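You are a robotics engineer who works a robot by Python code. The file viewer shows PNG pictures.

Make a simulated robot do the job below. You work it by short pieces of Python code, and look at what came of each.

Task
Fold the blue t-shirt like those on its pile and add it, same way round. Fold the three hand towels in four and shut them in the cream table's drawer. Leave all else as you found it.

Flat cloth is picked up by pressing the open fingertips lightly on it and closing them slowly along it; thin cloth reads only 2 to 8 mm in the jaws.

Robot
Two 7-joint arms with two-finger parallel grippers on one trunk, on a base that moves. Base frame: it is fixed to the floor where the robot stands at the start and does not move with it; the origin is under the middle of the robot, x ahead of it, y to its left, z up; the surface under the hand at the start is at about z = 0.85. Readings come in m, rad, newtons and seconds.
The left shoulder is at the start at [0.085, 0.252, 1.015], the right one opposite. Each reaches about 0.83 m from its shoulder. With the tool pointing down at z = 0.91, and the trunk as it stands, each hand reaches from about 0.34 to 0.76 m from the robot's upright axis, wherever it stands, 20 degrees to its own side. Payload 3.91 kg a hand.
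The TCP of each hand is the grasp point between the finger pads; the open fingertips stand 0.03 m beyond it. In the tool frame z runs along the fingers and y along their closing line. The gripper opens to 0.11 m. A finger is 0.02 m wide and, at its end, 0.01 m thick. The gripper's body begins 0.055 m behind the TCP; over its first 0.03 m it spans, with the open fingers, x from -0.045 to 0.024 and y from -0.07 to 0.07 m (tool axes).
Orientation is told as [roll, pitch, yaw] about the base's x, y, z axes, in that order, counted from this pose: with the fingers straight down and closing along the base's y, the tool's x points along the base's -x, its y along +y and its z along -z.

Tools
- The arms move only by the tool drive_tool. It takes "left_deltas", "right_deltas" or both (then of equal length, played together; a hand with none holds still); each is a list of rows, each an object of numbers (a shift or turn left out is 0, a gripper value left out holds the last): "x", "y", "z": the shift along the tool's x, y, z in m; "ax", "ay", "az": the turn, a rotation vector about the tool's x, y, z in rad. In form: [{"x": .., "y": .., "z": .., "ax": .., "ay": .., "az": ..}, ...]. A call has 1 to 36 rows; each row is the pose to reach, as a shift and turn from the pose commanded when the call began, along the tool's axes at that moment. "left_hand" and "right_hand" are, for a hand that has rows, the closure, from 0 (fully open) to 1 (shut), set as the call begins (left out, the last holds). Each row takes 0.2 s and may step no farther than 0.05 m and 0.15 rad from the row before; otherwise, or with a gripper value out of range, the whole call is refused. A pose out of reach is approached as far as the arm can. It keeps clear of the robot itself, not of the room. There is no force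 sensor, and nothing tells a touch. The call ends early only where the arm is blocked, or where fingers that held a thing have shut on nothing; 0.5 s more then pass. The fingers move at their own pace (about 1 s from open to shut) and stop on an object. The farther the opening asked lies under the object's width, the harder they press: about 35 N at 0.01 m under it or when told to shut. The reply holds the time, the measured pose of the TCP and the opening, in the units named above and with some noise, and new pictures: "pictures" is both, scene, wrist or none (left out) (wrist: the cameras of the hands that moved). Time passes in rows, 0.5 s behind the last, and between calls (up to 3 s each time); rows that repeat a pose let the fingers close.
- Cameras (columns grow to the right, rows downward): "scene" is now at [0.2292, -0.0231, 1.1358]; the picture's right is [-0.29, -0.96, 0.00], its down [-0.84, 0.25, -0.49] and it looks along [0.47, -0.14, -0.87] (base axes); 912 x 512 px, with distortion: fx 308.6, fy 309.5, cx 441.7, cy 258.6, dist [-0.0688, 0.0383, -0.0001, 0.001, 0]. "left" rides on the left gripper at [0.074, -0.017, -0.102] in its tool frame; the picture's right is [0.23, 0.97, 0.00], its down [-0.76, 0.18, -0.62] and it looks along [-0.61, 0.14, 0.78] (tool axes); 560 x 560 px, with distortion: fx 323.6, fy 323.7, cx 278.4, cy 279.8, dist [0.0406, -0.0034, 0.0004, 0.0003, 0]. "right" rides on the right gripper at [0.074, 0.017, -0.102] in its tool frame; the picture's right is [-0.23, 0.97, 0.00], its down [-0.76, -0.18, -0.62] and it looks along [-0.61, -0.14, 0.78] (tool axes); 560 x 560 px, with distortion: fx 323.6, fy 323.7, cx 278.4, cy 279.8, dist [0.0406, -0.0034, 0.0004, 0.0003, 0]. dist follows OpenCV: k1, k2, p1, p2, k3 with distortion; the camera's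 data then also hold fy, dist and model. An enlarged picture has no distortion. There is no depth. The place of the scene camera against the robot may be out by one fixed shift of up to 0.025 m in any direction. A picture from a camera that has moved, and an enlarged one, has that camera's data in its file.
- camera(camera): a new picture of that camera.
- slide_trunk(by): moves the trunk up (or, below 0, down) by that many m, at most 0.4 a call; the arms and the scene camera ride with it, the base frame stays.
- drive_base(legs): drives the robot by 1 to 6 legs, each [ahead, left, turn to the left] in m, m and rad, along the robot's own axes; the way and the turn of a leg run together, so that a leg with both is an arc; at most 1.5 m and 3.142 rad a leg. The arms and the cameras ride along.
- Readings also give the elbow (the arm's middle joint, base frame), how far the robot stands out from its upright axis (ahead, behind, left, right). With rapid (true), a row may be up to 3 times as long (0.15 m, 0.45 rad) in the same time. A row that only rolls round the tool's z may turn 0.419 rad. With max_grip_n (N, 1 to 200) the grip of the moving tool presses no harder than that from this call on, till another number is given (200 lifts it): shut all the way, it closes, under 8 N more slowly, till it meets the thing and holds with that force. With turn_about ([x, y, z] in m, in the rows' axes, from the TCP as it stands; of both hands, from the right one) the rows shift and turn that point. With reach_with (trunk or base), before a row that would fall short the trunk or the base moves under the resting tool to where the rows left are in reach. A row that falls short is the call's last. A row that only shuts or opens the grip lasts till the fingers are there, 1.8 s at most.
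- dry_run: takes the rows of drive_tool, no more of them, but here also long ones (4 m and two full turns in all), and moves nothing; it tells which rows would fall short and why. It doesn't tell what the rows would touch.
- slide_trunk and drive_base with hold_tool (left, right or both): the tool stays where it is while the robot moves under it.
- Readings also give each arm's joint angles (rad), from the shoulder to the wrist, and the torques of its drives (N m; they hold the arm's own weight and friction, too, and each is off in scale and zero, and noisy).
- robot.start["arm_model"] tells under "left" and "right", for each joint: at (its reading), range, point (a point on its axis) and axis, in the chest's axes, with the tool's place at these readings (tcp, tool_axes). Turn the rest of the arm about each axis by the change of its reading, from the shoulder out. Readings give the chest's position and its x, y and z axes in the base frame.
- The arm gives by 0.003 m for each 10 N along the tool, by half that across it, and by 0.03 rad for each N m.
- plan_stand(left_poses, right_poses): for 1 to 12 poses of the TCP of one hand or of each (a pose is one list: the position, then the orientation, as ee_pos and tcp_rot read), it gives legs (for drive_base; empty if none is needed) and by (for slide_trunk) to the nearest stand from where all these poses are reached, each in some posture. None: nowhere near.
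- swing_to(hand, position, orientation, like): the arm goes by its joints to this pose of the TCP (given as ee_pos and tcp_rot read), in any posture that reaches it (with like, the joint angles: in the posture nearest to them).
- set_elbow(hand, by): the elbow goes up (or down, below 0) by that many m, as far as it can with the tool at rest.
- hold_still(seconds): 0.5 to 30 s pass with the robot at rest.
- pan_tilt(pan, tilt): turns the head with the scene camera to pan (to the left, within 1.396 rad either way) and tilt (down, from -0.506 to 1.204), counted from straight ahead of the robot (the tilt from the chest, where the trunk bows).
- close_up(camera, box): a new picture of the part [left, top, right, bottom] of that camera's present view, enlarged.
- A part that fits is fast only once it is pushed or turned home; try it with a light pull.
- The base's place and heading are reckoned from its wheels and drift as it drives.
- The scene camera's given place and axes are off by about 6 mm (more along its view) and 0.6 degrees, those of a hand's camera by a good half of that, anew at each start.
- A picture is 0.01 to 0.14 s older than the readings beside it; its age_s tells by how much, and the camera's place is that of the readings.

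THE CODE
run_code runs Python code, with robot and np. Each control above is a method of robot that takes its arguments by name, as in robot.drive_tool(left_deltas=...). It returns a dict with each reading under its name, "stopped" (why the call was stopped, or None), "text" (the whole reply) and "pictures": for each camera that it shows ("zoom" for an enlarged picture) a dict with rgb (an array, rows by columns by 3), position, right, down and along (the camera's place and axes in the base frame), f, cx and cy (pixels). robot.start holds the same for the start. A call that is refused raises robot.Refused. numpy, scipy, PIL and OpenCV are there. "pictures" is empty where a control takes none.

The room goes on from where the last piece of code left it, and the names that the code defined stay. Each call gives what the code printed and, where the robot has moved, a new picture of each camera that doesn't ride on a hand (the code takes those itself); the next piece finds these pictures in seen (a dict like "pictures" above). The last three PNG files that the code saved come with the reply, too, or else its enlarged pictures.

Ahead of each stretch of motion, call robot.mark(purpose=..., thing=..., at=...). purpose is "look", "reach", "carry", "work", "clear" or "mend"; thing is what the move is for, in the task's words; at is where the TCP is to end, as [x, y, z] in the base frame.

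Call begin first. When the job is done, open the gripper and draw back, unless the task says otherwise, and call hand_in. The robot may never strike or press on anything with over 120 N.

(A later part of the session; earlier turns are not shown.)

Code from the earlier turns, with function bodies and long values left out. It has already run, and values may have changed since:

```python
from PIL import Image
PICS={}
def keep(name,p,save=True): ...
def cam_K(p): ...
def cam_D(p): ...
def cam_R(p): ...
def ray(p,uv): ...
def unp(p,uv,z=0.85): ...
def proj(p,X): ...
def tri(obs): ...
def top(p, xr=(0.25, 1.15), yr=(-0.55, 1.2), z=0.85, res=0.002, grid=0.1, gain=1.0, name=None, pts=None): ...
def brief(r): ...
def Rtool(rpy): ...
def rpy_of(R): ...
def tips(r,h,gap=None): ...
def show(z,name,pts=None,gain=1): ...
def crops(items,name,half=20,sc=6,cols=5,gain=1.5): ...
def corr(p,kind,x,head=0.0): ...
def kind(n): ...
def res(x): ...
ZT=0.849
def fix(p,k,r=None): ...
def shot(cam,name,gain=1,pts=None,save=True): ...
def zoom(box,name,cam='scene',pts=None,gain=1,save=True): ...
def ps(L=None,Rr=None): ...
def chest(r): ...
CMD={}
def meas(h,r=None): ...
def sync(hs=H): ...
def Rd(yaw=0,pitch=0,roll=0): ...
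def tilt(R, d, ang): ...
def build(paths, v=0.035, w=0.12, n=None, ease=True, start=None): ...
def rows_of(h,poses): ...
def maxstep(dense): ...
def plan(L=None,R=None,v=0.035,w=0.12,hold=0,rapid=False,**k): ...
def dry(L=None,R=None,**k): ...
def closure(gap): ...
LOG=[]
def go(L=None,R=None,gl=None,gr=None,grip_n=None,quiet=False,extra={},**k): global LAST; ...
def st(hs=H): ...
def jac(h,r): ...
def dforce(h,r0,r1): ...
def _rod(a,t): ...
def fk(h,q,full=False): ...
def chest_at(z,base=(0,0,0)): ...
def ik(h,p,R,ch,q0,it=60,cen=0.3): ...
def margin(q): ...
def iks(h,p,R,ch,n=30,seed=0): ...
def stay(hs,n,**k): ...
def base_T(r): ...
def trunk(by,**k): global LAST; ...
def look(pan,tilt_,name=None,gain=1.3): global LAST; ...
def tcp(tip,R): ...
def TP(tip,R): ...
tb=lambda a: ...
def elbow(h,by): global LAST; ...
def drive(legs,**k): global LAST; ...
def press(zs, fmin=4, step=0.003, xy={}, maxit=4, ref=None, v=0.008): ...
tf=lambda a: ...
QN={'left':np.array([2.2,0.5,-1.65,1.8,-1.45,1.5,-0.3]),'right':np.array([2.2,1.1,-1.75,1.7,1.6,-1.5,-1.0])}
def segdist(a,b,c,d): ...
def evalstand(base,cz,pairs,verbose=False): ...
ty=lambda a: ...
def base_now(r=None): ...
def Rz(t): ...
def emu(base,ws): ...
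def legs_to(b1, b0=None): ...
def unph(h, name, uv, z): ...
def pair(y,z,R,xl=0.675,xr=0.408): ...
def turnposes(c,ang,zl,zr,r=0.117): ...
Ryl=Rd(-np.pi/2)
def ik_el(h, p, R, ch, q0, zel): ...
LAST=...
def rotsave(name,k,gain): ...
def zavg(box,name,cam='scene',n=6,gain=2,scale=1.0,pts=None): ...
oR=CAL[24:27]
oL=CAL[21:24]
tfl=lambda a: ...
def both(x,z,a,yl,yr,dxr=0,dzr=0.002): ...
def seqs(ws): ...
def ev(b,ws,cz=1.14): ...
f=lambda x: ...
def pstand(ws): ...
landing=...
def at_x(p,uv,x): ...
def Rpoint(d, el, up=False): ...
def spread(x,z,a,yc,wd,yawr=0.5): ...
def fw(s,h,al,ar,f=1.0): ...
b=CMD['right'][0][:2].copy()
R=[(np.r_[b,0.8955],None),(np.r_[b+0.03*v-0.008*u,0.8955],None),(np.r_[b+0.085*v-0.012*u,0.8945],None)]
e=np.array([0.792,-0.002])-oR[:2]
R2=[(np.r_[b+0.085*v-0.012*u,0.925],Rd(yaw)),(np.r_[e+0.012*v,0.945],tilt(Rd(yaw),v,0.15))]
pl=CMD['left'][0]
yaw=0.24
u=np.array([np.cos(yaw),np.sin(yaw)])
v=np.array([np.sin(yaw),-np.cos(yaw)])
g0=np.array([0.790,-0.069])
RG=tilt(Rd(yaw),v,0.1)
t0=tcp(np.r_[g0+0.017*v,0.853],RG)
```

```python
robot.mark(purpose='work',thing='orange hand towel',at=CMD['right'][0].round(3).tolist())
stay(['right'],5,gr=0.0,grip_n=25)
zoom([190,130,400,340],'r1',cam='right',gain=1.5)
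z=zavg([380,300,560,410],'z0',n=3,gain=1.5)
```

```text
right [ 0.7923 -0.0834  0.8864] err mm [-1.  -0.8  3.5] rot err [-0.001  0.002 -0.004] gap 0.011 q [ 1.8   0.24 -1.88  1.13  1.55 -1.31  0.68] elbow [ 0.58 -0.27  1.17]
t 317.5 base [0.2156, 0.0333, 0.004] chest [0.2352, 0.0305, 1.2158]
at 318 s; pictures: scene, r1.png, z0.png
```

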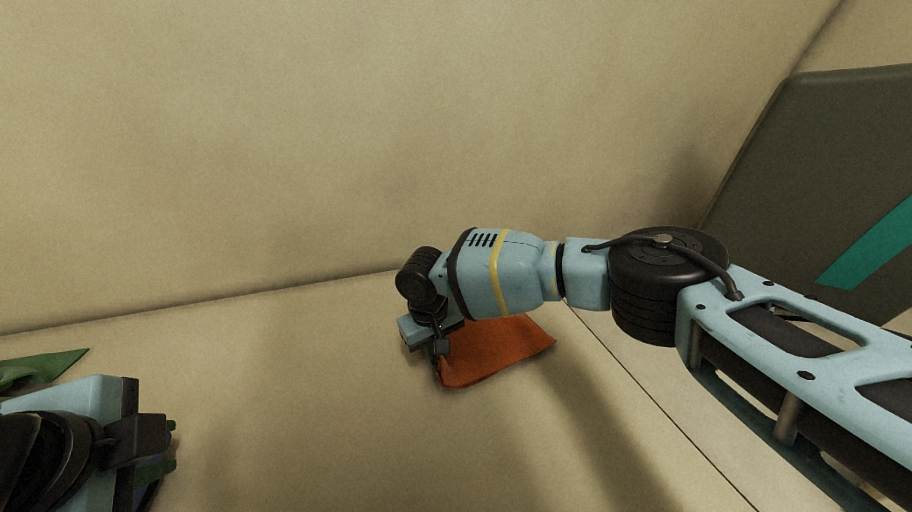

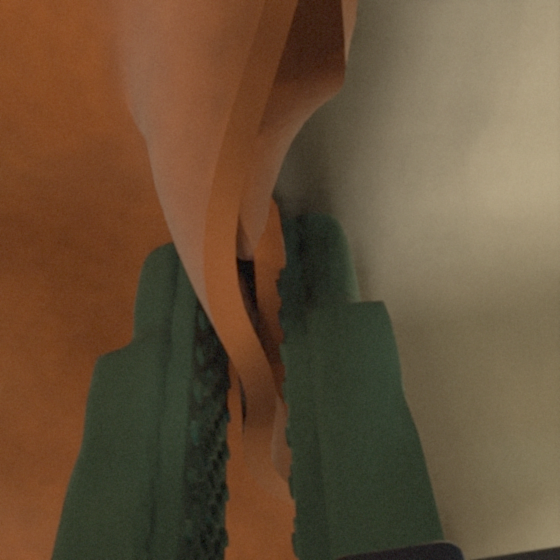

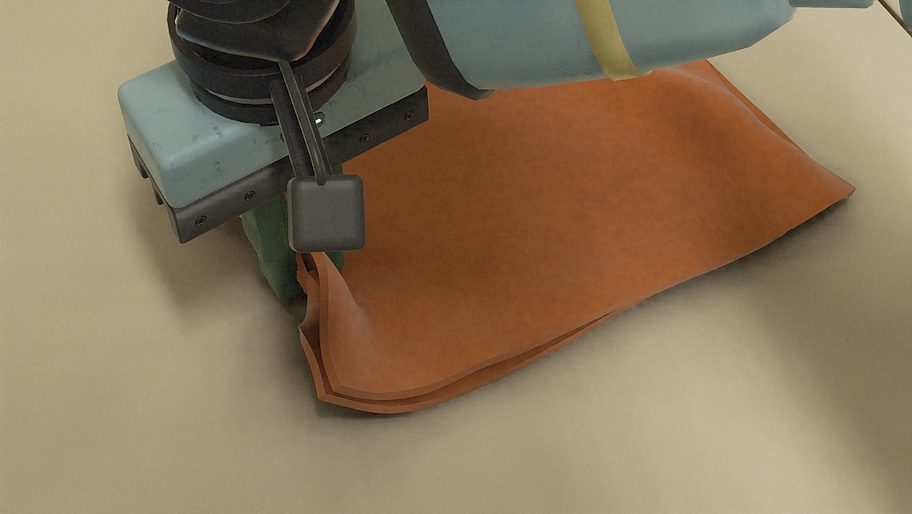

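```python
print(unp(PICS['z0'],[(856,190),(708,62)],ZT+0.007))
p=shot('scene','s0',save=False); print('box',unp(p,[(676,276),(870,328)],0.82))
tip0=CMD['right'][0]+0.03*CMD['right'][1][:,2]; print(tip0)
cn=unp(PICS['z0'],(856,190),ZT+0.007)[:2]-oR[:2]
D=(cn-tip0[:2])@v; print('to far edge',D)
def f2(s,h,a): return TP(np.r_[tip0[:2]+s*v,0.852+h],tilt(Rd(yaw),v,a))
S=D-0.036
R=[f2(0.025,0.055,0.05),f2(S*0.5,0.10,-0.2),f2(S-0.035,0.075,-0.55),f2(S-0.008,0.04,-0.7)]
dry(None,R)
evalstand(base_now(),1.217,[{'right':x} for x in R],True);
```

```text
[[ 0.7699 -0.3361  0.856 ]
 [ 0.8623 -0.3079  0.856 ]]
box [[ 0.9244 -0.84    0.82  ]
 [ 0.6604 -1.0921  0.82  ]]
[ 0.794  -0.0855  0.853 ]
to far edge 0.23969016028162637
11 rows; right hand would fall short: row 10, 11 (row 10: the arm is stretched; short by 0.018 m and 0.052 rad; the last pose is in reach with the trunk moved by -0.05 m; with reach_with the robot looks for a place from which the rows are in reach)
right [ 0.8   -0.108  0.937] [ 1.8   0.34 -1.73  1.17  1.54 -1.41  0.6 ] el [ 0.57 -0.3   1.18] wrist in chest [ 0.57 -0.13  0.08]
right [ 0.82  -0.19   0.981] [ 1.77  0.53 -1.54  1.08  1.7  -1.46  0.29] el [ 0.55 -0.36  1.18] wrist in chest [ 0.59 -0.26  0.13]
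right [ 0.838 -0.265  0.953] [ 1.65  0.45 -1.31  0.49  1.87 -1.6  -0.23] el [ 0.56 -0.34  1.15] wrist in chest [ 0.63 -0.39  0.08]
right fail [ 0.8452 -0.2944  0.9149] 0.030363812770091248 [ 1.62  0.34 -1.2   0.1   1.88 -1.7  -0.51]
at 318 s; pictures: scene
```

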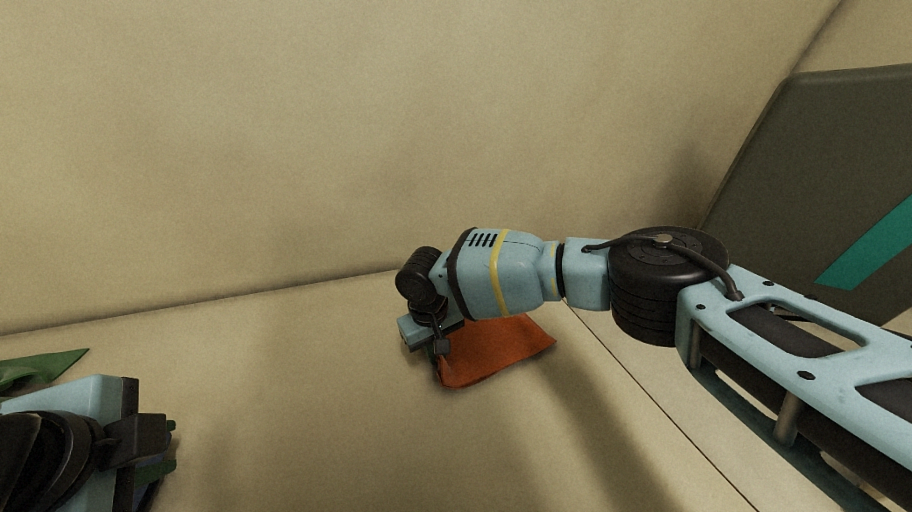

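```python
R=[f2(0.025,0.055,0.05),f2(S*0.5,0.10,-0.2),f2(S-0.035,0.075,-0.5),f2(S-0.008,0.04,-0.6)]
for cz in (1.17,1.14,1.11):
    print(cz); evalstand(base_now(),cz,[{'right':x} for x in R[-1:]+[f2(S+0.01,0.018,-0.65)]],True)
```

```text
1.17
right [ 0.845 -0.292  0.917] [ 1.82  0.56 -1.46  0.58  2.06 -1.6  -0.25] el [ 0.56 -0.37  1.11] wrist in chest [ 0.6  -0.43  0.16]
right fail [ 0.8492 -0.3107  0.8939] 0.007460375969241088 [ 1.79  0.35 -1.29  0.08  1.91 -1.73 -0.53]
1.14
right [ 0.845 -0.292  0.917] [ 1.92  0.65 -1.47  0.76  2.07 -1.6  -0.15] el [ 0.56 -0.4   1.1 ] wrist in chest [ 0.57 -0.43  0.22]
right [ 0.849 -0.311  0.894] [ 1.85  0.57 -1.32  0.52  1.99 -1.68 -0.29] el [ 0.57 -0.37  1.08] wrist in chest [ 0.59 -0.46  0.2 ]
1.11
right [ 0.845 -0.292  0.917] [ 2.02  0.71 -1.46  0.86  2.09 -1.62 -0.08] el [ 0.56 -0.41  1.08] wrist in chest [ 0.53 -0.43  0.27]
right [ 0.849 -0.311  0.894] [ 1.94  0.65 -1.34  0.69  2.02 -1.68 -0.19] el [ 0.57 -0.4   1.06] wrist in chest [ 0.55 -0.46  0.25]
at 318 s; pictures: none, as the robot has not moved
```

```python
robot.mark(purpose='work',thing='orange hand towel',at=R[-1][0].round(3).tolist())
keep=CMD['right']
trunk(-0.075,hold_tool='both')
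r=dry(None,R)
if 'every row' in r['text']:
    go(None,R,v=0.02)
    z=zavg([410,270,610,410],'z0',n=3,gain=1.5)
    shot('right','r0',gain=1.4);
```

```text
left [0.6071 0.2592 1.0402] err mm [0. 0. 0.] rot err [0. 0. 0.] gap 0.0281 q [ 2.08  1.   -1.64  2.51  1.16 -1.6   0.13] elbow [0.47 0.55 1.21]
right [ 0.7922 -0.0833  0.888 ] err mm [0. 0. 0.] rot err [0. 0. 0.] gap 0.0087 q [ 1.9   0.28 -1.87  1.23  1.55 -1.34  0.73] elbow [ 0.59 -0.28  1.17]
t 318.6 base [0.2156, 0.0333, 0.004] chest [0.245, 0.0305, 1.1947]
11 rows; every row is in reach
right [ 0.8427 -0.2914  0.9079] err mm [-1.9  0.6 -8.9] rot err [ 0.002  0.008 -0.006] gap 0.0058 q [ 1.72  0.43 -1.47  0.31  2.06 -1.62 -0.39] elbow [ 0.57 -0.33  1.12]
t 322.2 base [0.2156, 0.0333, 0.004] chest [0.2457, 0.0305, 1.1946]
at 323 s; pictures: scene, z0.png, r0.png
```

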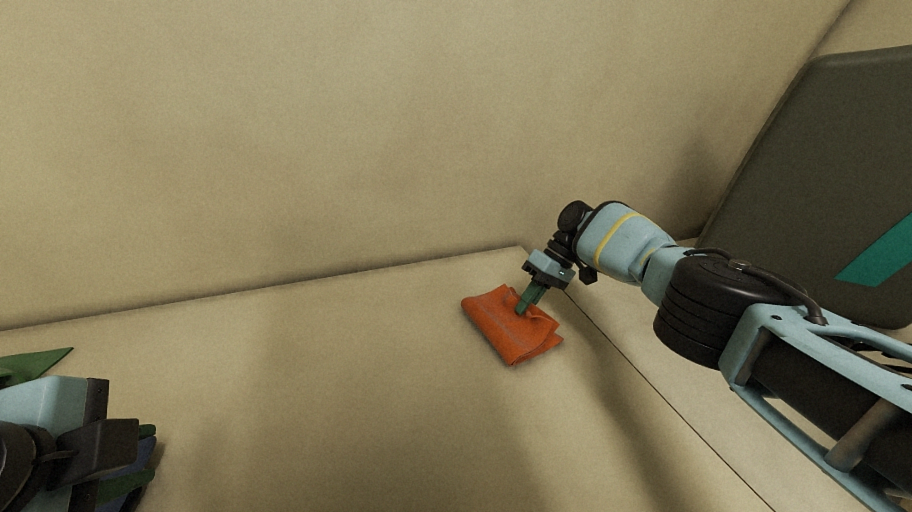

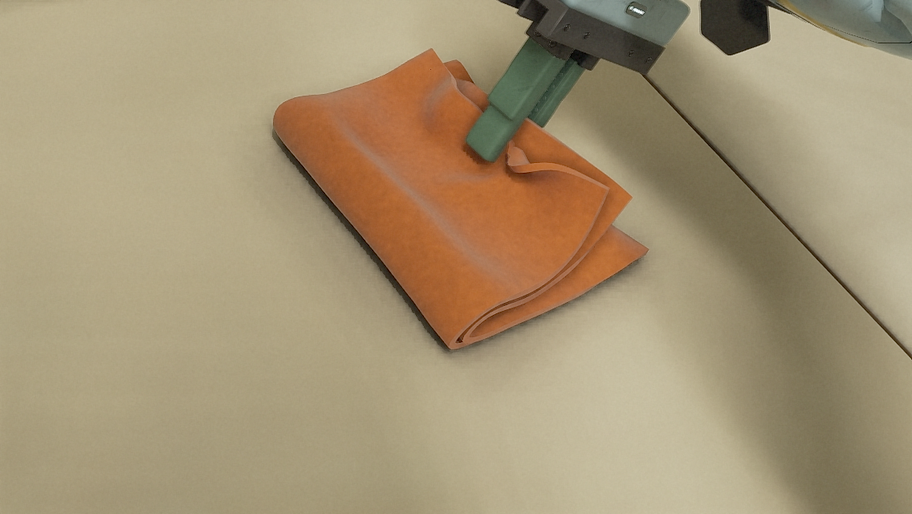

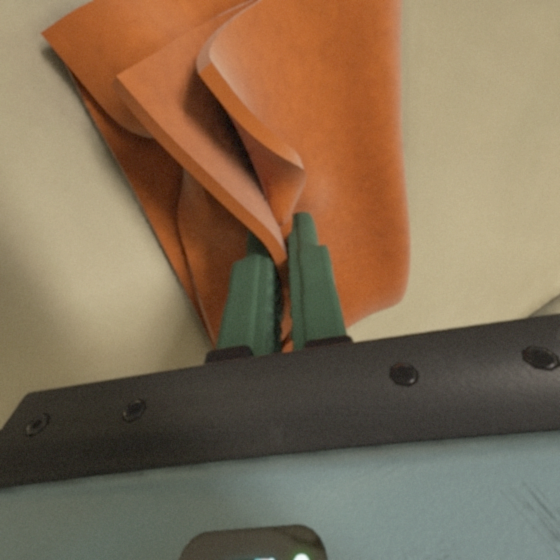

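```python
print(LOG[-2]['text'][:600])
Z,Rr=PICS['z0'],PICS['r0']
P={}
for n,a,b in (('bottom',(648,250),(44,35)),('mid',(631,198),(118,77)),('top',(609,187),(199,66))):
    P[n],e=tri([(Z,a),(Rr,b)]); print(n,P[n].round(4),np.round(e,4),'u,v',(P[n][:2]@u).round(4),(P[n][:2]@v).round(4))
for n,a,z_ in (('foldnear',(449,349),ZT+0.003),('foldfar',(274,132),ZT+0.008),('bottom far',(459,61),ZT+0.008),('top far',(432,49),ZT+0.03)):
    q=unp(Z,a,z_); print(n,q.round(4),(q[:2]@u).round(4),(q[:2]@v).round(4))
t=tips(LAST,'right').mean(0)+oR; print('tip',t,t[:2]@u,t[:2]@v)
```

```text
t: 318.6
left_ee_pos: [0.6071, 0.2592, 1.0402]
left_tcp_rot: [0.503, -0.005, -1.374]
left_finger_gap: 0.0281
left_joint angles: [2.082, 1.002, -1.641, 2.508, 1.155, -1.6, 0.131]
left_joint torques: [8.9, -0.5, 5.09, -1.71, -0.66, -0.08, -0.07]
left_elbow: [0.4681, 0.5471, 1.2142]
left hand out of reach, approached as far as the arm can: row 1
right_ee_pos: [0.7922, -0.0833, 0.888]
right_tcp_rot: [-0.106, -0.004, 0.239]
right_finger_gap: 0.0087
right_joint angles: [1.902, 0.276, -1.866, 1.229, 1.553, -1.339, 0.731]
right_joint torques: [9.9, -0.42, 5.47, 0.08, 0.29, 0.19, 0.03]
right_elbow: [0.
bottom [ 0.7682 -0.3378  0.8563] [0.0029 0.0029] u,v 0.6659 0.5107
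mid [ 0.7798 -0.3266  0.8881] [0.0033 0.0033] u,v 0.6798 0.5026
top [ 0.7785 -0.3094  0.9014] [0.0038 0.0038] u,v 0.6827 0.4856
foldnear [ 0.7396 -0.2014  0.852 ] 0.6705 0.3714
foldfar [ 0.9113 -0.1588  0.857 ] 0.8474 0.3709
bottom far [ 0.948  -0.3024  0.857 ] 0.8489 0.5191
top far [ 0.94   -0.2761  0.879 ] 0.8474 0.4917
tip [ 0.8372 -0.2731  0.88  ] 0.7482767850511983 0.4642846037031684
at 323 s; pictures: none, as the robot has not moved
```

```python
tp=CMD['right'][0]+0.03*CMD['right'][1][:,2]
Rf=tilt(Rd(yaw),v,-0.5)
w1=TP(tp+np.r_[0.013*v-0.006*u,-0.002],Rf)
R=[TP(tp+np.r_[0.036*v-0.010*u,0.02],Rf),TP(tp+np.r_[0.03*v-0.05*u,0.10],tilt(Rd(yaw),v,-0.25))]
r=dry(None,[w1]+R)
if 'every row' in r['text']:
    robot.mark(purpose='work',thing='orange hand towel',at=w1[0].round(3).tolist())
    go(None,[w1],v=0.01,quiet=True)
    robot.mark(purpose='clear',thing='orange hand towel',at=R[-1][0].round(3).tolist())
    stay(['right'],1,gr=0.032,grip_n=200,quiet=True)
    go(None,R,v=0.022)
    z=zavg([430,260,600,390],'z0',n=3,gain=1.5)
    top(z,(0.70,1.0),(-0.40,-0.1),z=ZT+0.012,res=0.0005,grid=0.05,name='t0');
    shot('right','r0',gain=1.4);
```

```text
7 rows; every row is in reach
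right [ 0.7992 -0.3243  1.0123] err mm [-1.7 -0.5 -8.8] rot err [ 0.007  0.007 -0.008] gap 0.0319 q [ 1.98  0.83 -1.62  1.17  1.86 -1.54  0.1 ] elbow [ 0.51 -0.45  1.2 ]
t 326.5 base [0.2156, 0.0334, 0.004] chest [0.2456, 0.0304, 1.1946]
at 326 s; pictures: scene, z0.png, t0.png, r0.png
```

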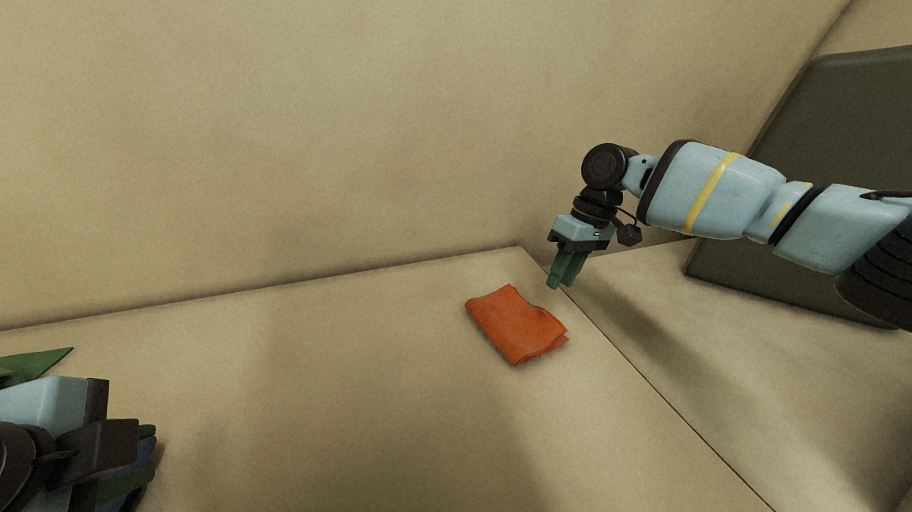

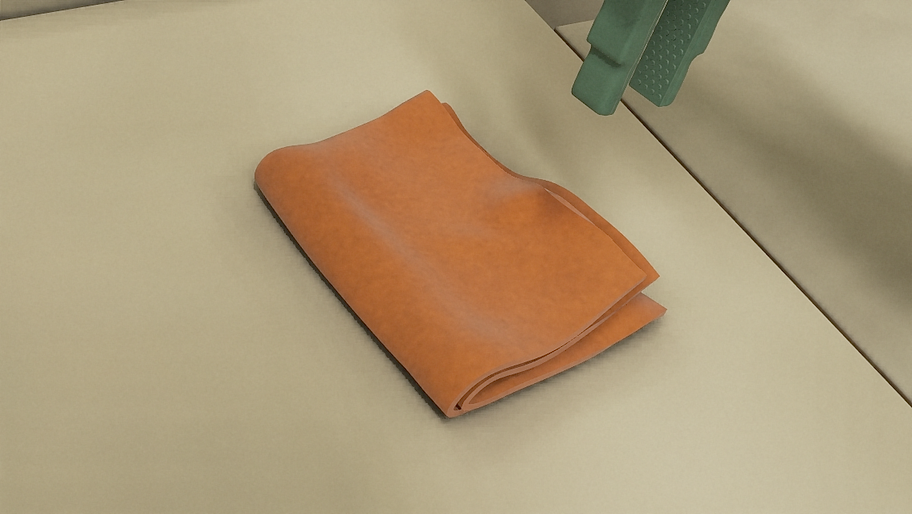

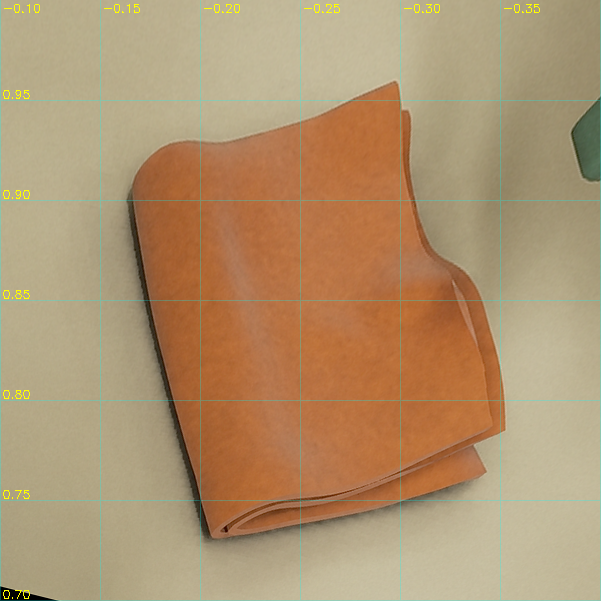

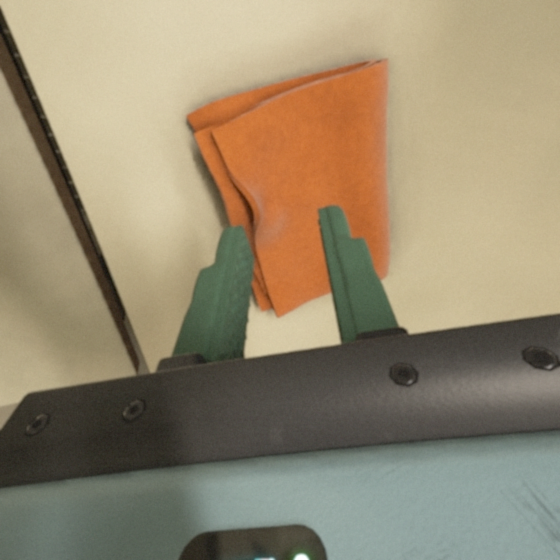

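```python
sync(['right'])
c=np.array([0.832,-0.252])-oR[:2]
R1=[(np.r_[c,0.925],Rd(0.24))]
R2=[(np.r_[0.65,-0.30,0.893],Rd(0.12)),(np.r_[0.49,-0.335,0.893],Rd(0.0))]
dry(None,R1+[(np.r_[c,0.893],None)]+R2)
QN['right']=np.array(LAST['right_joint angles']); QN['left']=np.array(LAST['left_joint angles'])
evalstand(base_now(),1.195,[{'right':x} for x in R1+R2],True);
print({k:v for k,v in LAST.items() if 'stand' in k or 'out' in k})
```

```text
17 rows; every row is in reach
right [ 0.833 -0.254  0.925] [ 1.84  0.58 -1.65  1.1   1.56 -1.43  0.28] el [ 0.55 -0.38  1.16] wrist in chest [ 0.58 -0.29  0.13]
right [ 0.65  -0.3    0.893] [ 1.73  1.12 -1.64  1.95  1.39 -1.37  0.73] el [ 0.43 -0.51  1.15] wrist in chest [ 0.42 -0.33  0.04]
right [ 0.49  -0.335  0.893] [ 1.53  1.57 -1.6   2.44  1.23 -1.3   0.92] el [ 0.29 -0.55  1.17] wrist in chest [ 0.27 -0.37 -0.02]
{"right joints allow a turn about the tool's z of": [2.967, -3.142], 'stands out': [0.65, 0.28, 0.58, 0.54]}
at 326 s; pictures: scene
```

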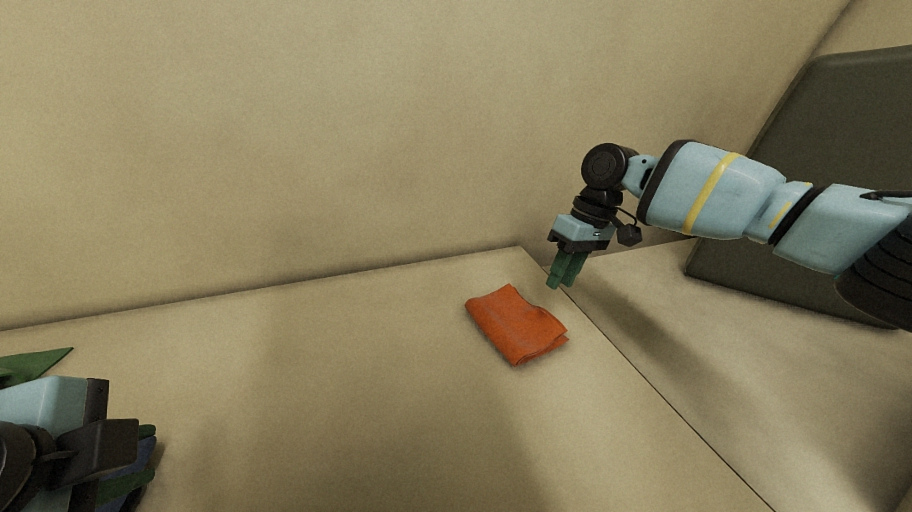

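```python
robot.mark(purpose='reach',thing='orange hand towel',at=[0.833,-0.254,0.894])
go(None,R1,gr=0.065,v=0.03,quiet=True)
press({'right':0.895},fmin=5,step=0.002,maxit=4,v=0.012)
zc=CMD['right'][0][2]
robot.mark(purpose='carry',thing='orange hand towel',at=[0.50,-0.33,round(zc,3)])
go(None,[(np.r_[0.66,-0.295,zc-0.0005],Rd(0.12)),(np.r_[0.51,-0.33,zc-0.001],Rd(0.0))],v=0.03)
p=shot('scene','s0',gain=1.3)
shot('right','r0',gain=1.4);
```

```text
{'right': ([0.6, -0.1, 4.2], 0.8965, 0.895)}
{'right': ([1.0, -0.2, 5.1], 0.8956, 0.893)}
right [ 0.5117 -0.3305  0.8947] err mm [ 1.7 -0.5  2.7] rot err [ 0.    -0.003  0.01 ] gap 0.065 q [ 1.86  1.5  -1.89  2.4   1.26 -1.3   0.93] elbow [ 0.31 -0.55  1.17]
t 333.2 base [0.2157, 0.0333, 0.004] chest [0.2457, 0.031, 1.1947]
at 333 s; pictures: scene, s0.png, r0.png
```

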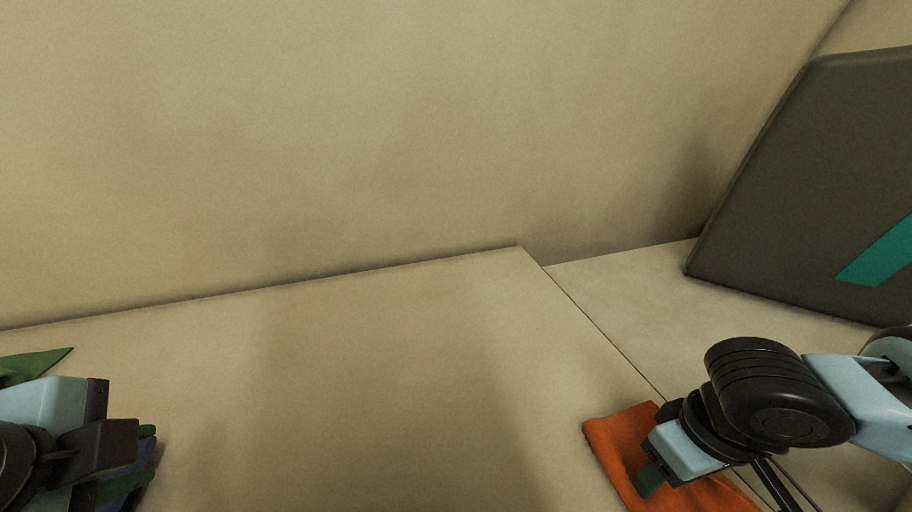

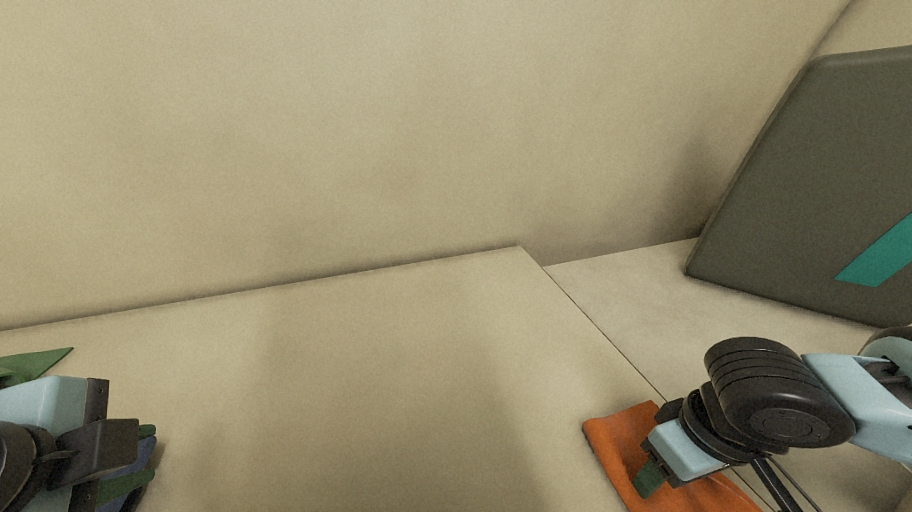

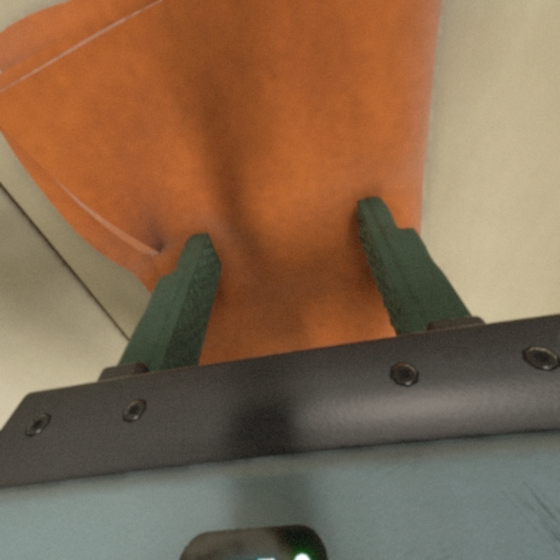

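```python
robot.mark(purpose='clear',thing='orange hand towel',at=[0.60,-0.22,1.08])
go(None,[(CMD['right'][0]+[0,0,0.05],None),(np.array([0.60,-0.22,1.08]),Rd(0.3))],v=0.035)
shot('right','r0',gain=1.3)
robot.mark(purpose='look',thing='green hand towel',at=CMD['left'][0].round(3).tolist())
look(0.6,0.6,'s0')
print(list(PICS))
```

```text
right [ 0.6001 -0.2205  1.08  ] err mm [ 0.1 -0.5  0. ] rot err [-0.004  0.006  0.004] gap 0.065 q [ 2.23  1.02 -1.63  2.19  1.81 -1.64  0.87] elbow [ 0.46 -0.49  1.24]
t 335.8 base [0.2156, 0.0333, 0.004] chest [0.2456, 0.0306, 1.1947]
['s0', 's1', 's2', 'z1', 'z2', 'z3', 's3', 'l1', 'r1', 'z4', 'z5', 'c1', 'c2', 'c3', 'l0', 'r0', 'z6', 's4', 's5', 'l2', 'r2', 'l3', 'r3', 's6', 'z7', 's7', 'l4', 'r4', 's8', 'z8', 'o1', 'o2', 'g1', 'z0']
at 337 s; pictures: scene, r0.png, s0.png
```

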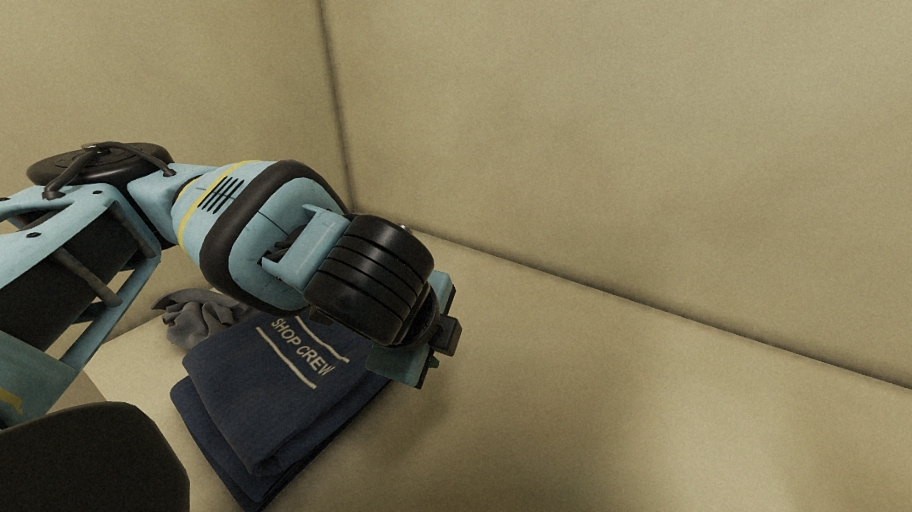

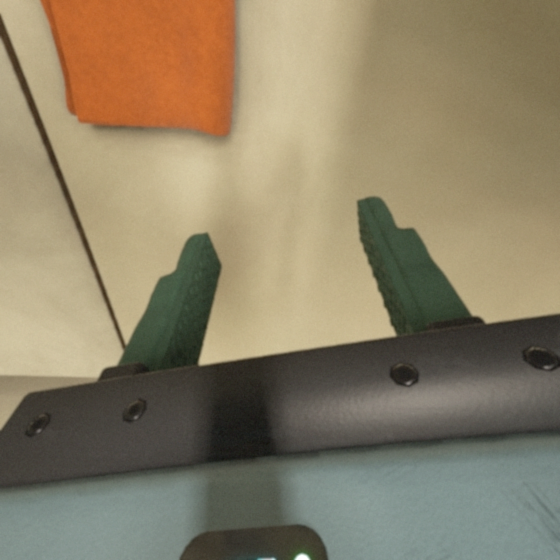

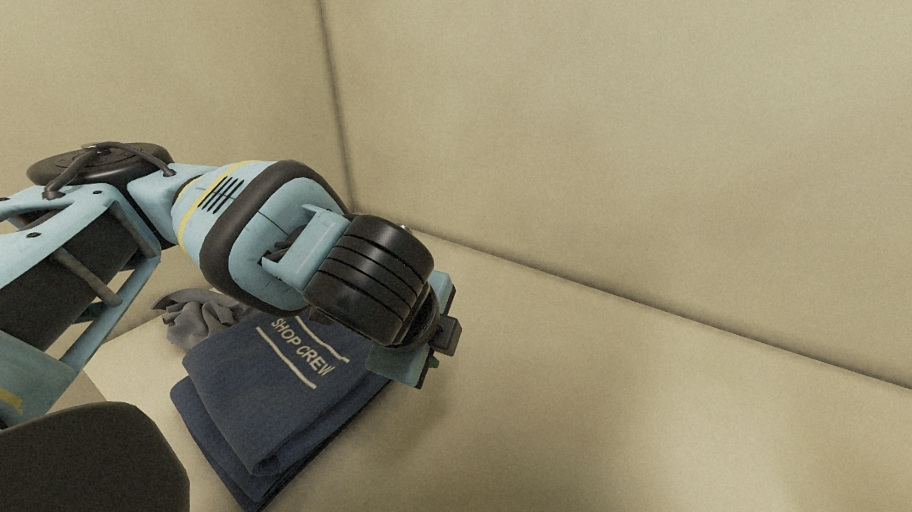

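```python
g=PICS['g1']; print(g['position'],g['rgb'].shape)
Image.fromarray(g['rgb']).save('g1.png')
top(g,(0.70,1.10),(0.5,0.92),z=ZT+0.004,res=0.0006,grid=0.05,gain=1.0,name='t0');
shot('left','l0',gain=1.5);
```

```text
[0.7251 0.677  1.127 ] (560, 560, 3)
at 337 s; pictures: g1.png, t0.png, l0.png
```

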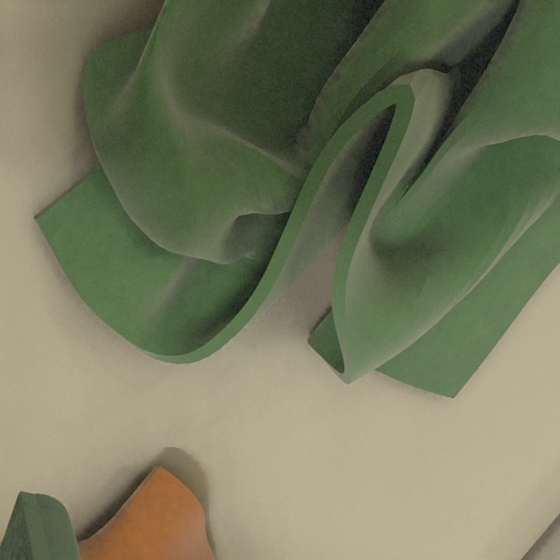

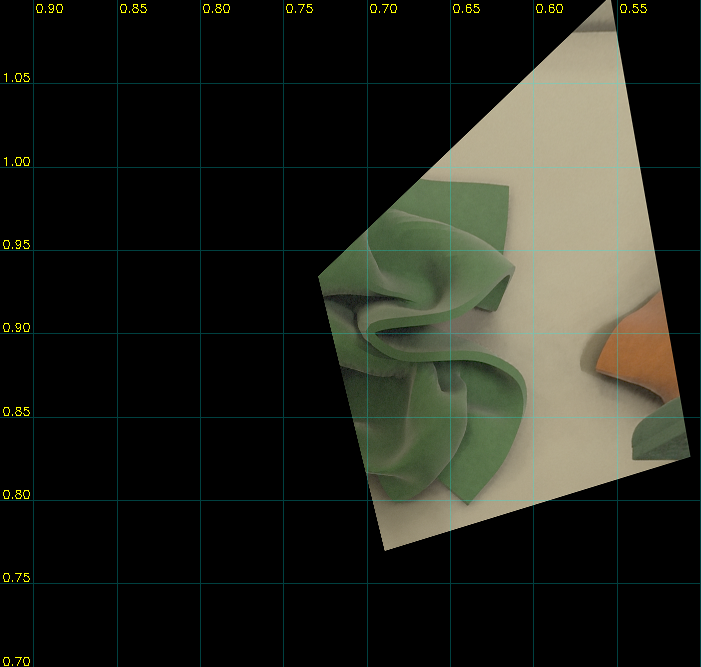

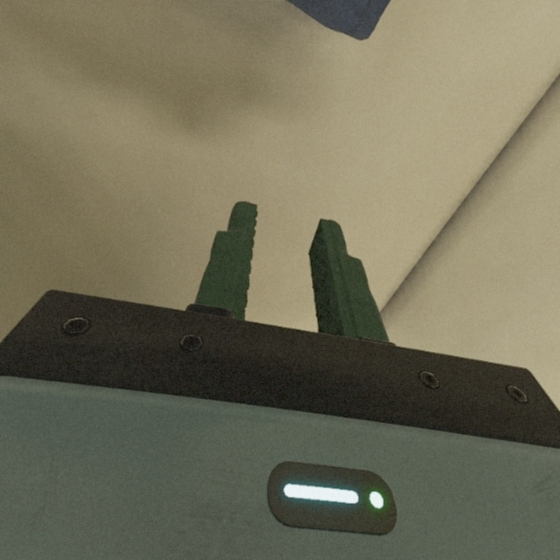

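```python
RGg=tilt(tilt(Ryl,[0,1],0.15),[1,0],0.06)
hv=TP([0.806,0.636,0.925],RGg); dn=TP([0.806,0.636,0.848],RGg)
L=[TP([0.75,0.52,0.99],tilt(RGg,[1,0],0.15)),hv]
evalstand(base_now(),1.195,[{'left':x} for x in L+[dn]],True)
r=dry(L+[dn])
if 'every row' in r['text']:
    robot.mark(purpose='reach',thing='green hand towel',at=hv[0].round(3).tolist())
    go(L,None,gl=0.036,v=0.04)
    p=shot('left','l0',gain=1.5,pts=landing('left'))
    top(p,(0.72,0.95),(0.52,0.75),z=ZT+0.004,res=0.0004,grid=0.02,gain=1.5,name='t0',pts=landing('left'));
```

```text
left [0.744 0.516 1.019] [ 2.    1.2  -1.61  1.61  1.37 -1.46 -1.13] el [0.41 0.58 1.2 ] wrist in chest [0.43 0.45 0.17]
left [0.804 0.632 0.955] [ 1.84  0.88 -1.55  0.72  1.43 -1.41 -1.71] el [0.5  0.52 1.17] wrist in chest [0.53 0.57 0.15]
left [0.804 0.632 0.878] [ 1.67  0.8  -1.47  0.58  1.41 -1.28 -1.77] el [0.51 0.5  1.13] wrist in chest [0.56 0.57 0.07]
17 rows; every row is in reach
left [0.8056 0.631  0.9538] err mm [ 1.4 -0.5 -0.8] rot err [ 0.    -0.002 -0.006] gap 0.036 q [ 1.9   0.88 -1.7   0.72  1.53 -1.36 -1.72] elbow [0.5  0.52 1.18]
t 340.4 base [0.2156, 0.0334, 0.004] chest [0.2453, 0.0304, 1.196]
at 340 s; pictures: scene, l0.png, t0.png
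```

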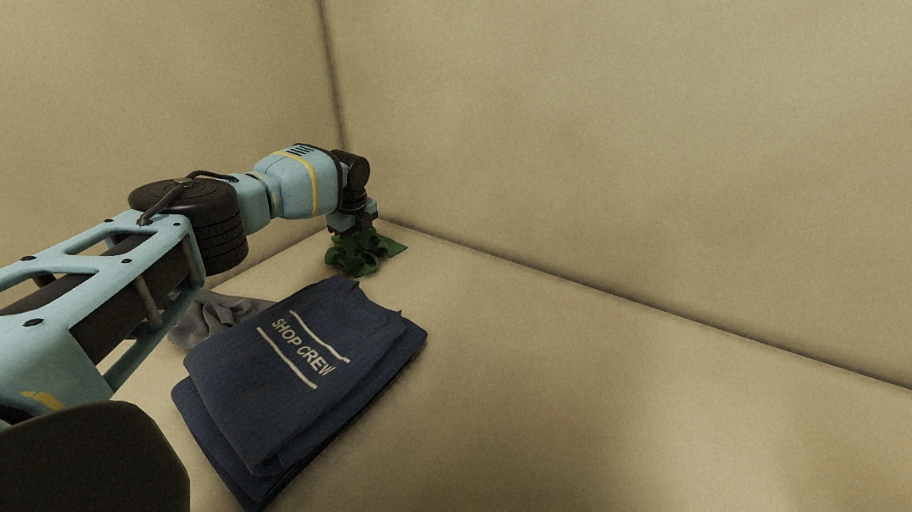

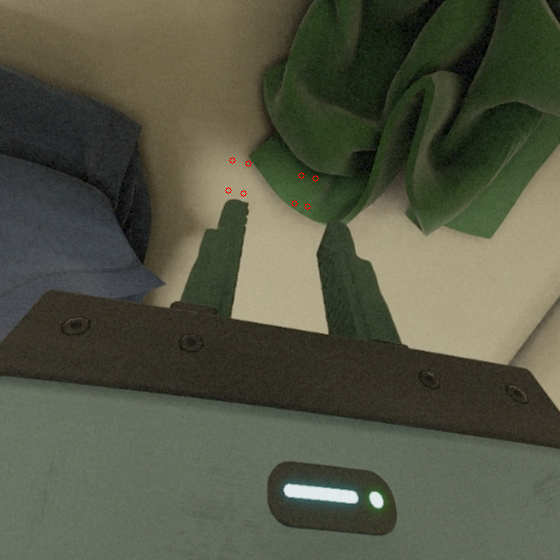

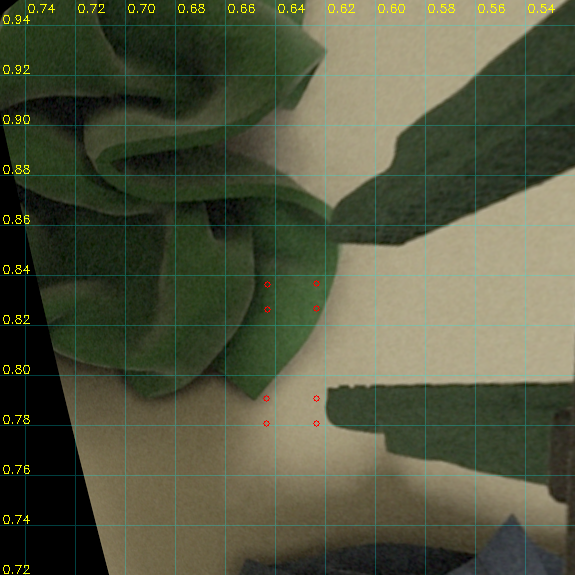

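```python
dd=np.array([np.cos(-0.25),np.sin(-0.25)])
RGg=tilt(tilt(Rz(-0.25)@Ryl,[0.25,0.97],0.05),dd,0.05)
cc=np.array([0.7905,0.647])+0.0155*dd-oL[:2]-[0.001,0.001]
dn=TP(np.r_[cc,0.846],RGg); print(dn[0])
r=dry([(dn[0]+[0,0,0.02],RGg),dn])
if 'every row' in r['text']:
    robot.mark(purpose='reach',thing='green hand towel',at=dn[0].round(3).tolist())
    go([(dn[0]+[0,0,0.016],RGg)],None,gl=0.039,v=0.025,quiet=True)
    shot('left','l0',gain=1.5,pts=landing('left'))
    press({'left':dn[0][2]},fmin=5,step=0.002,maxit=3)
    zoom([170,110,400,340],'l1',cam='left',gain=1.7)
```

```text
[0.8015 0.6431 0.8759]
5 rows; left hand would fall short: row 5 (row 5: the arm is stretched; short by 0.01 m and 0.0 rad; the last pose is in reach with the trunk moved by -0.05 m; with reach_with the robot looks for a place from which the rows are in reach)
at 340 s; pictures: scene
```

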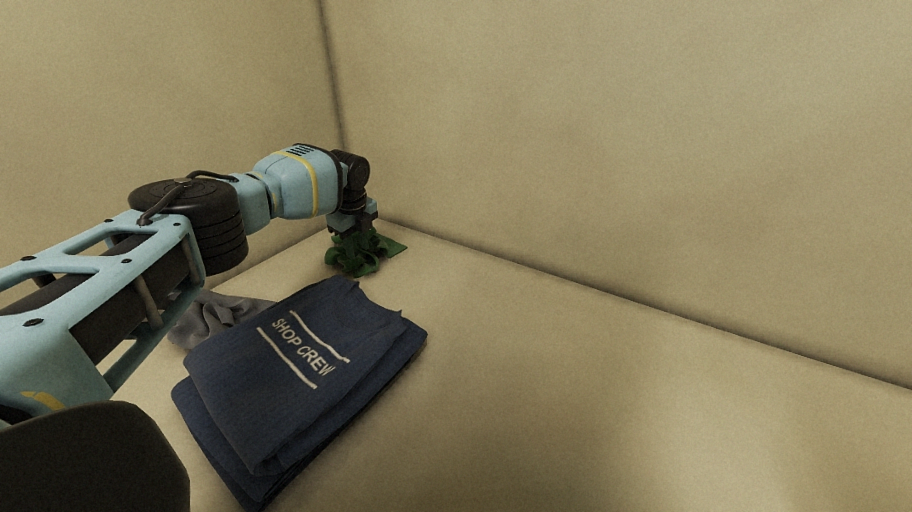

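```python
RGg=tilt(tilt(Rz(-0.3)@Ryl,[0.3,0.95],0.14),[0.95,-0.3],0.05)
dd=np.array([np.cos(-0.3),np.sin(-0.3)])
cc=np.array([0.7905,0.647])+0.0155*dd-oL[:2]-[0.001,0.001]
dn=TP(np.r_[cc,0.847],RGg); print(dn[0])
r=dry([(dn[0]+[0,0,0.02],RGg),(dn[0]-[0,0,0.004],RGg)])
if 'every row' in r['text']:
    robot.mark(purpose='reach',thing='green hand towel',at=dn[0].round(3).tolist())
    go([(dn[0]+[0,0,0.016],RGg)],None,gl=0.039,v=0.025,quiet=True)
    shot('left','l0',gain=1.5,pts=landing('left'))
    press({'left':dn[0][2]},fmin=5,step=0.002,maxit=3)
    zoom([170,110,400,340],'l1',cam='left',gain=1.7)
```

```text
[0.8004 0.6399 0.8767]
6 rows; every row is in reach
{'left': ([1.8, 0.6, 3.2], 0.8783, np.float64(0.8767))}
{'left': ([1.0, 0.3, 6.8], 0.8782, np.float64(0.8747))}
at 343 s; pictures: scene, l0.png, l1.png
```

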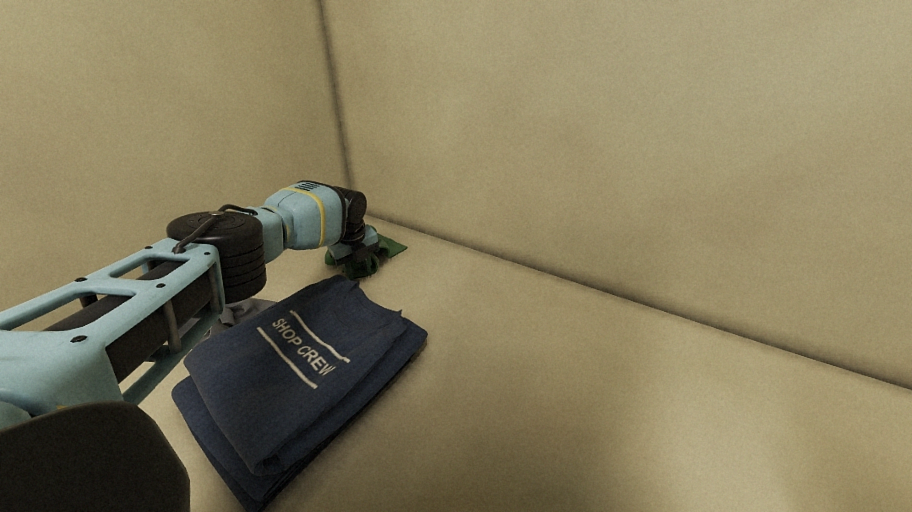

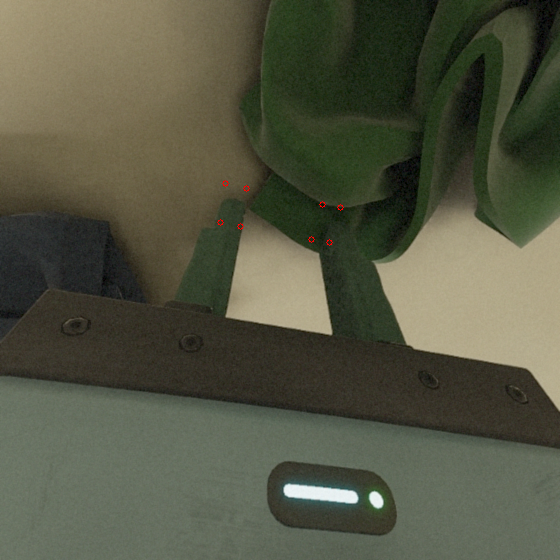

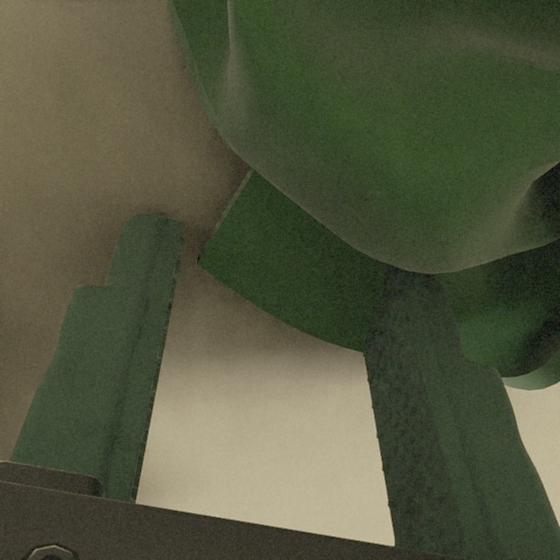

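```python
robot.mark(purpose='work',thing='green hand towel',at=CMD['left'][0].round(3).tolist())
stay(['left'],5,gl=0.0,grip_n=25)
zoom([190,130,400,340],'l1',cam='left',gain=1.8)
```

```text
left [0.8028 0.6392 0.8785] err mm [ 2.4 -0.7  3.8] rot err [-0.004 -0.002 -0.004] gap 0.0043 q [ 1.72  0.82 -1.62  0.55  1.58 -1.22 -2.13] elbow [0.51 0.51 1.13]
t 345.4 base [0.2156, 0.0333, 0.004] chest [0.2445, 0.0297, 1.196]
at 345 s; pictures: scene, l1.png
```

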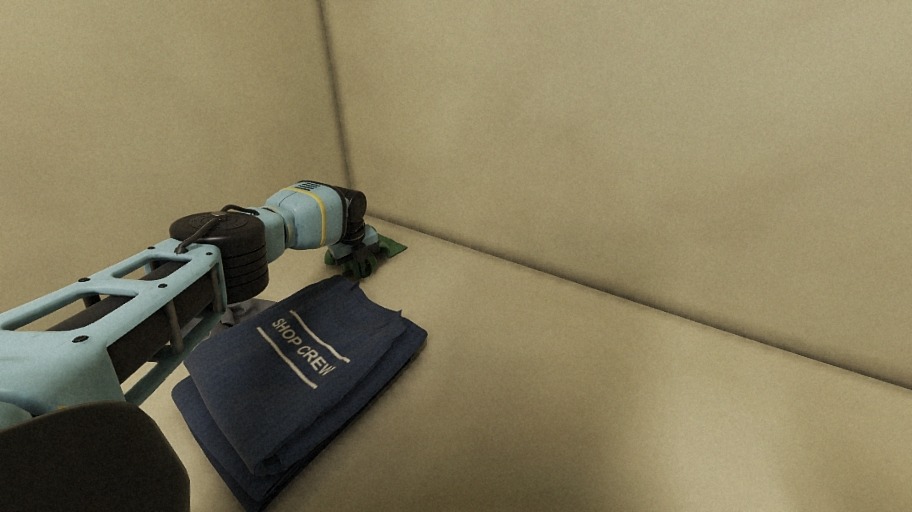

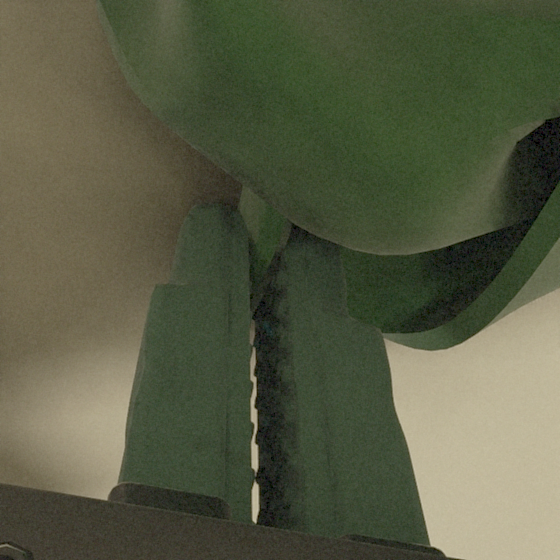

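```python
L=[TP([0.815,0.60,0.93],tilt(tilt(Rz(-0.25)@Ryl,[0.3,0.95],0.14),[1,0],0.15)),TP([0.86,0.48,1.12],tilt(Rz(-0.1)@Ryl,[1,0.4],0.55)),TP([0.85,0.28,1.25],tfl(0.75)),TP([0.79,0.11,1.27],tfl(0.7))]
r=dry(L)
evalstand(base_now(),1.195,[{'left':x} for x in L],True)
if 'every row' in r['text']:
    robot.mark(purpose='carry',thing='green hand towel',at=L[-1][0].round(3).tolist())
    go(L,None,v=0.035)
    robot.mark(purpose='look',thing='green hand towel',at=L[-1][0].round(3).tolist())
    look(0.1,0.6,'s0')
    zavg([340,130,560,400],'z0',n=1,gain=1.8)
```

```text
23 rows; every row is in reach
left [0.809 0.596 0.959] [ 1.88  1.   -1.64  1.03  1.46 -1.28 -1.76] el [0.47 0.55 1.18] wrist in chest [0.51 0.54 0.14]
left [0.845 0.474 1.146] [ 2.12  0.96 -1.5   1.4   1.24 -1.44 -1.24] el [0.47 0.54 1.23] wrist in chest [0.44 0.4  0.29]
left [0.83  0.28  1.272] [ 2.26  0.74 -1.35  1.59  1.26 -1.5  -0.74] el [0.51 0.49 1.28] wrist in chest [0.35 0.25 0.36]
left [0.771 0.11  1.293] [ 2.39  0.38 -1.41  1.58  1.35 -1.64 -0.39] el [0.55 0.38 1.33] wrist in chest [0.29 0.08 0.37]
left [0.7709 0.1097 1.2918] err mm [ 0.2 -0.3 -1.1] rot err [ 0.003  0.002 -0.   ] gap 0.0041 q [ 2.44  0.4  -1.46  1.6   1.39 -1.61 -0.38] elbow [0.54 0.38 1.34]
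t 350.5 base [0.2156, 0.0333, 0.004] chest [0.2456, 0.0305, 1.195]
at 353 s; pictures: scene, s0.png, z0.png
```

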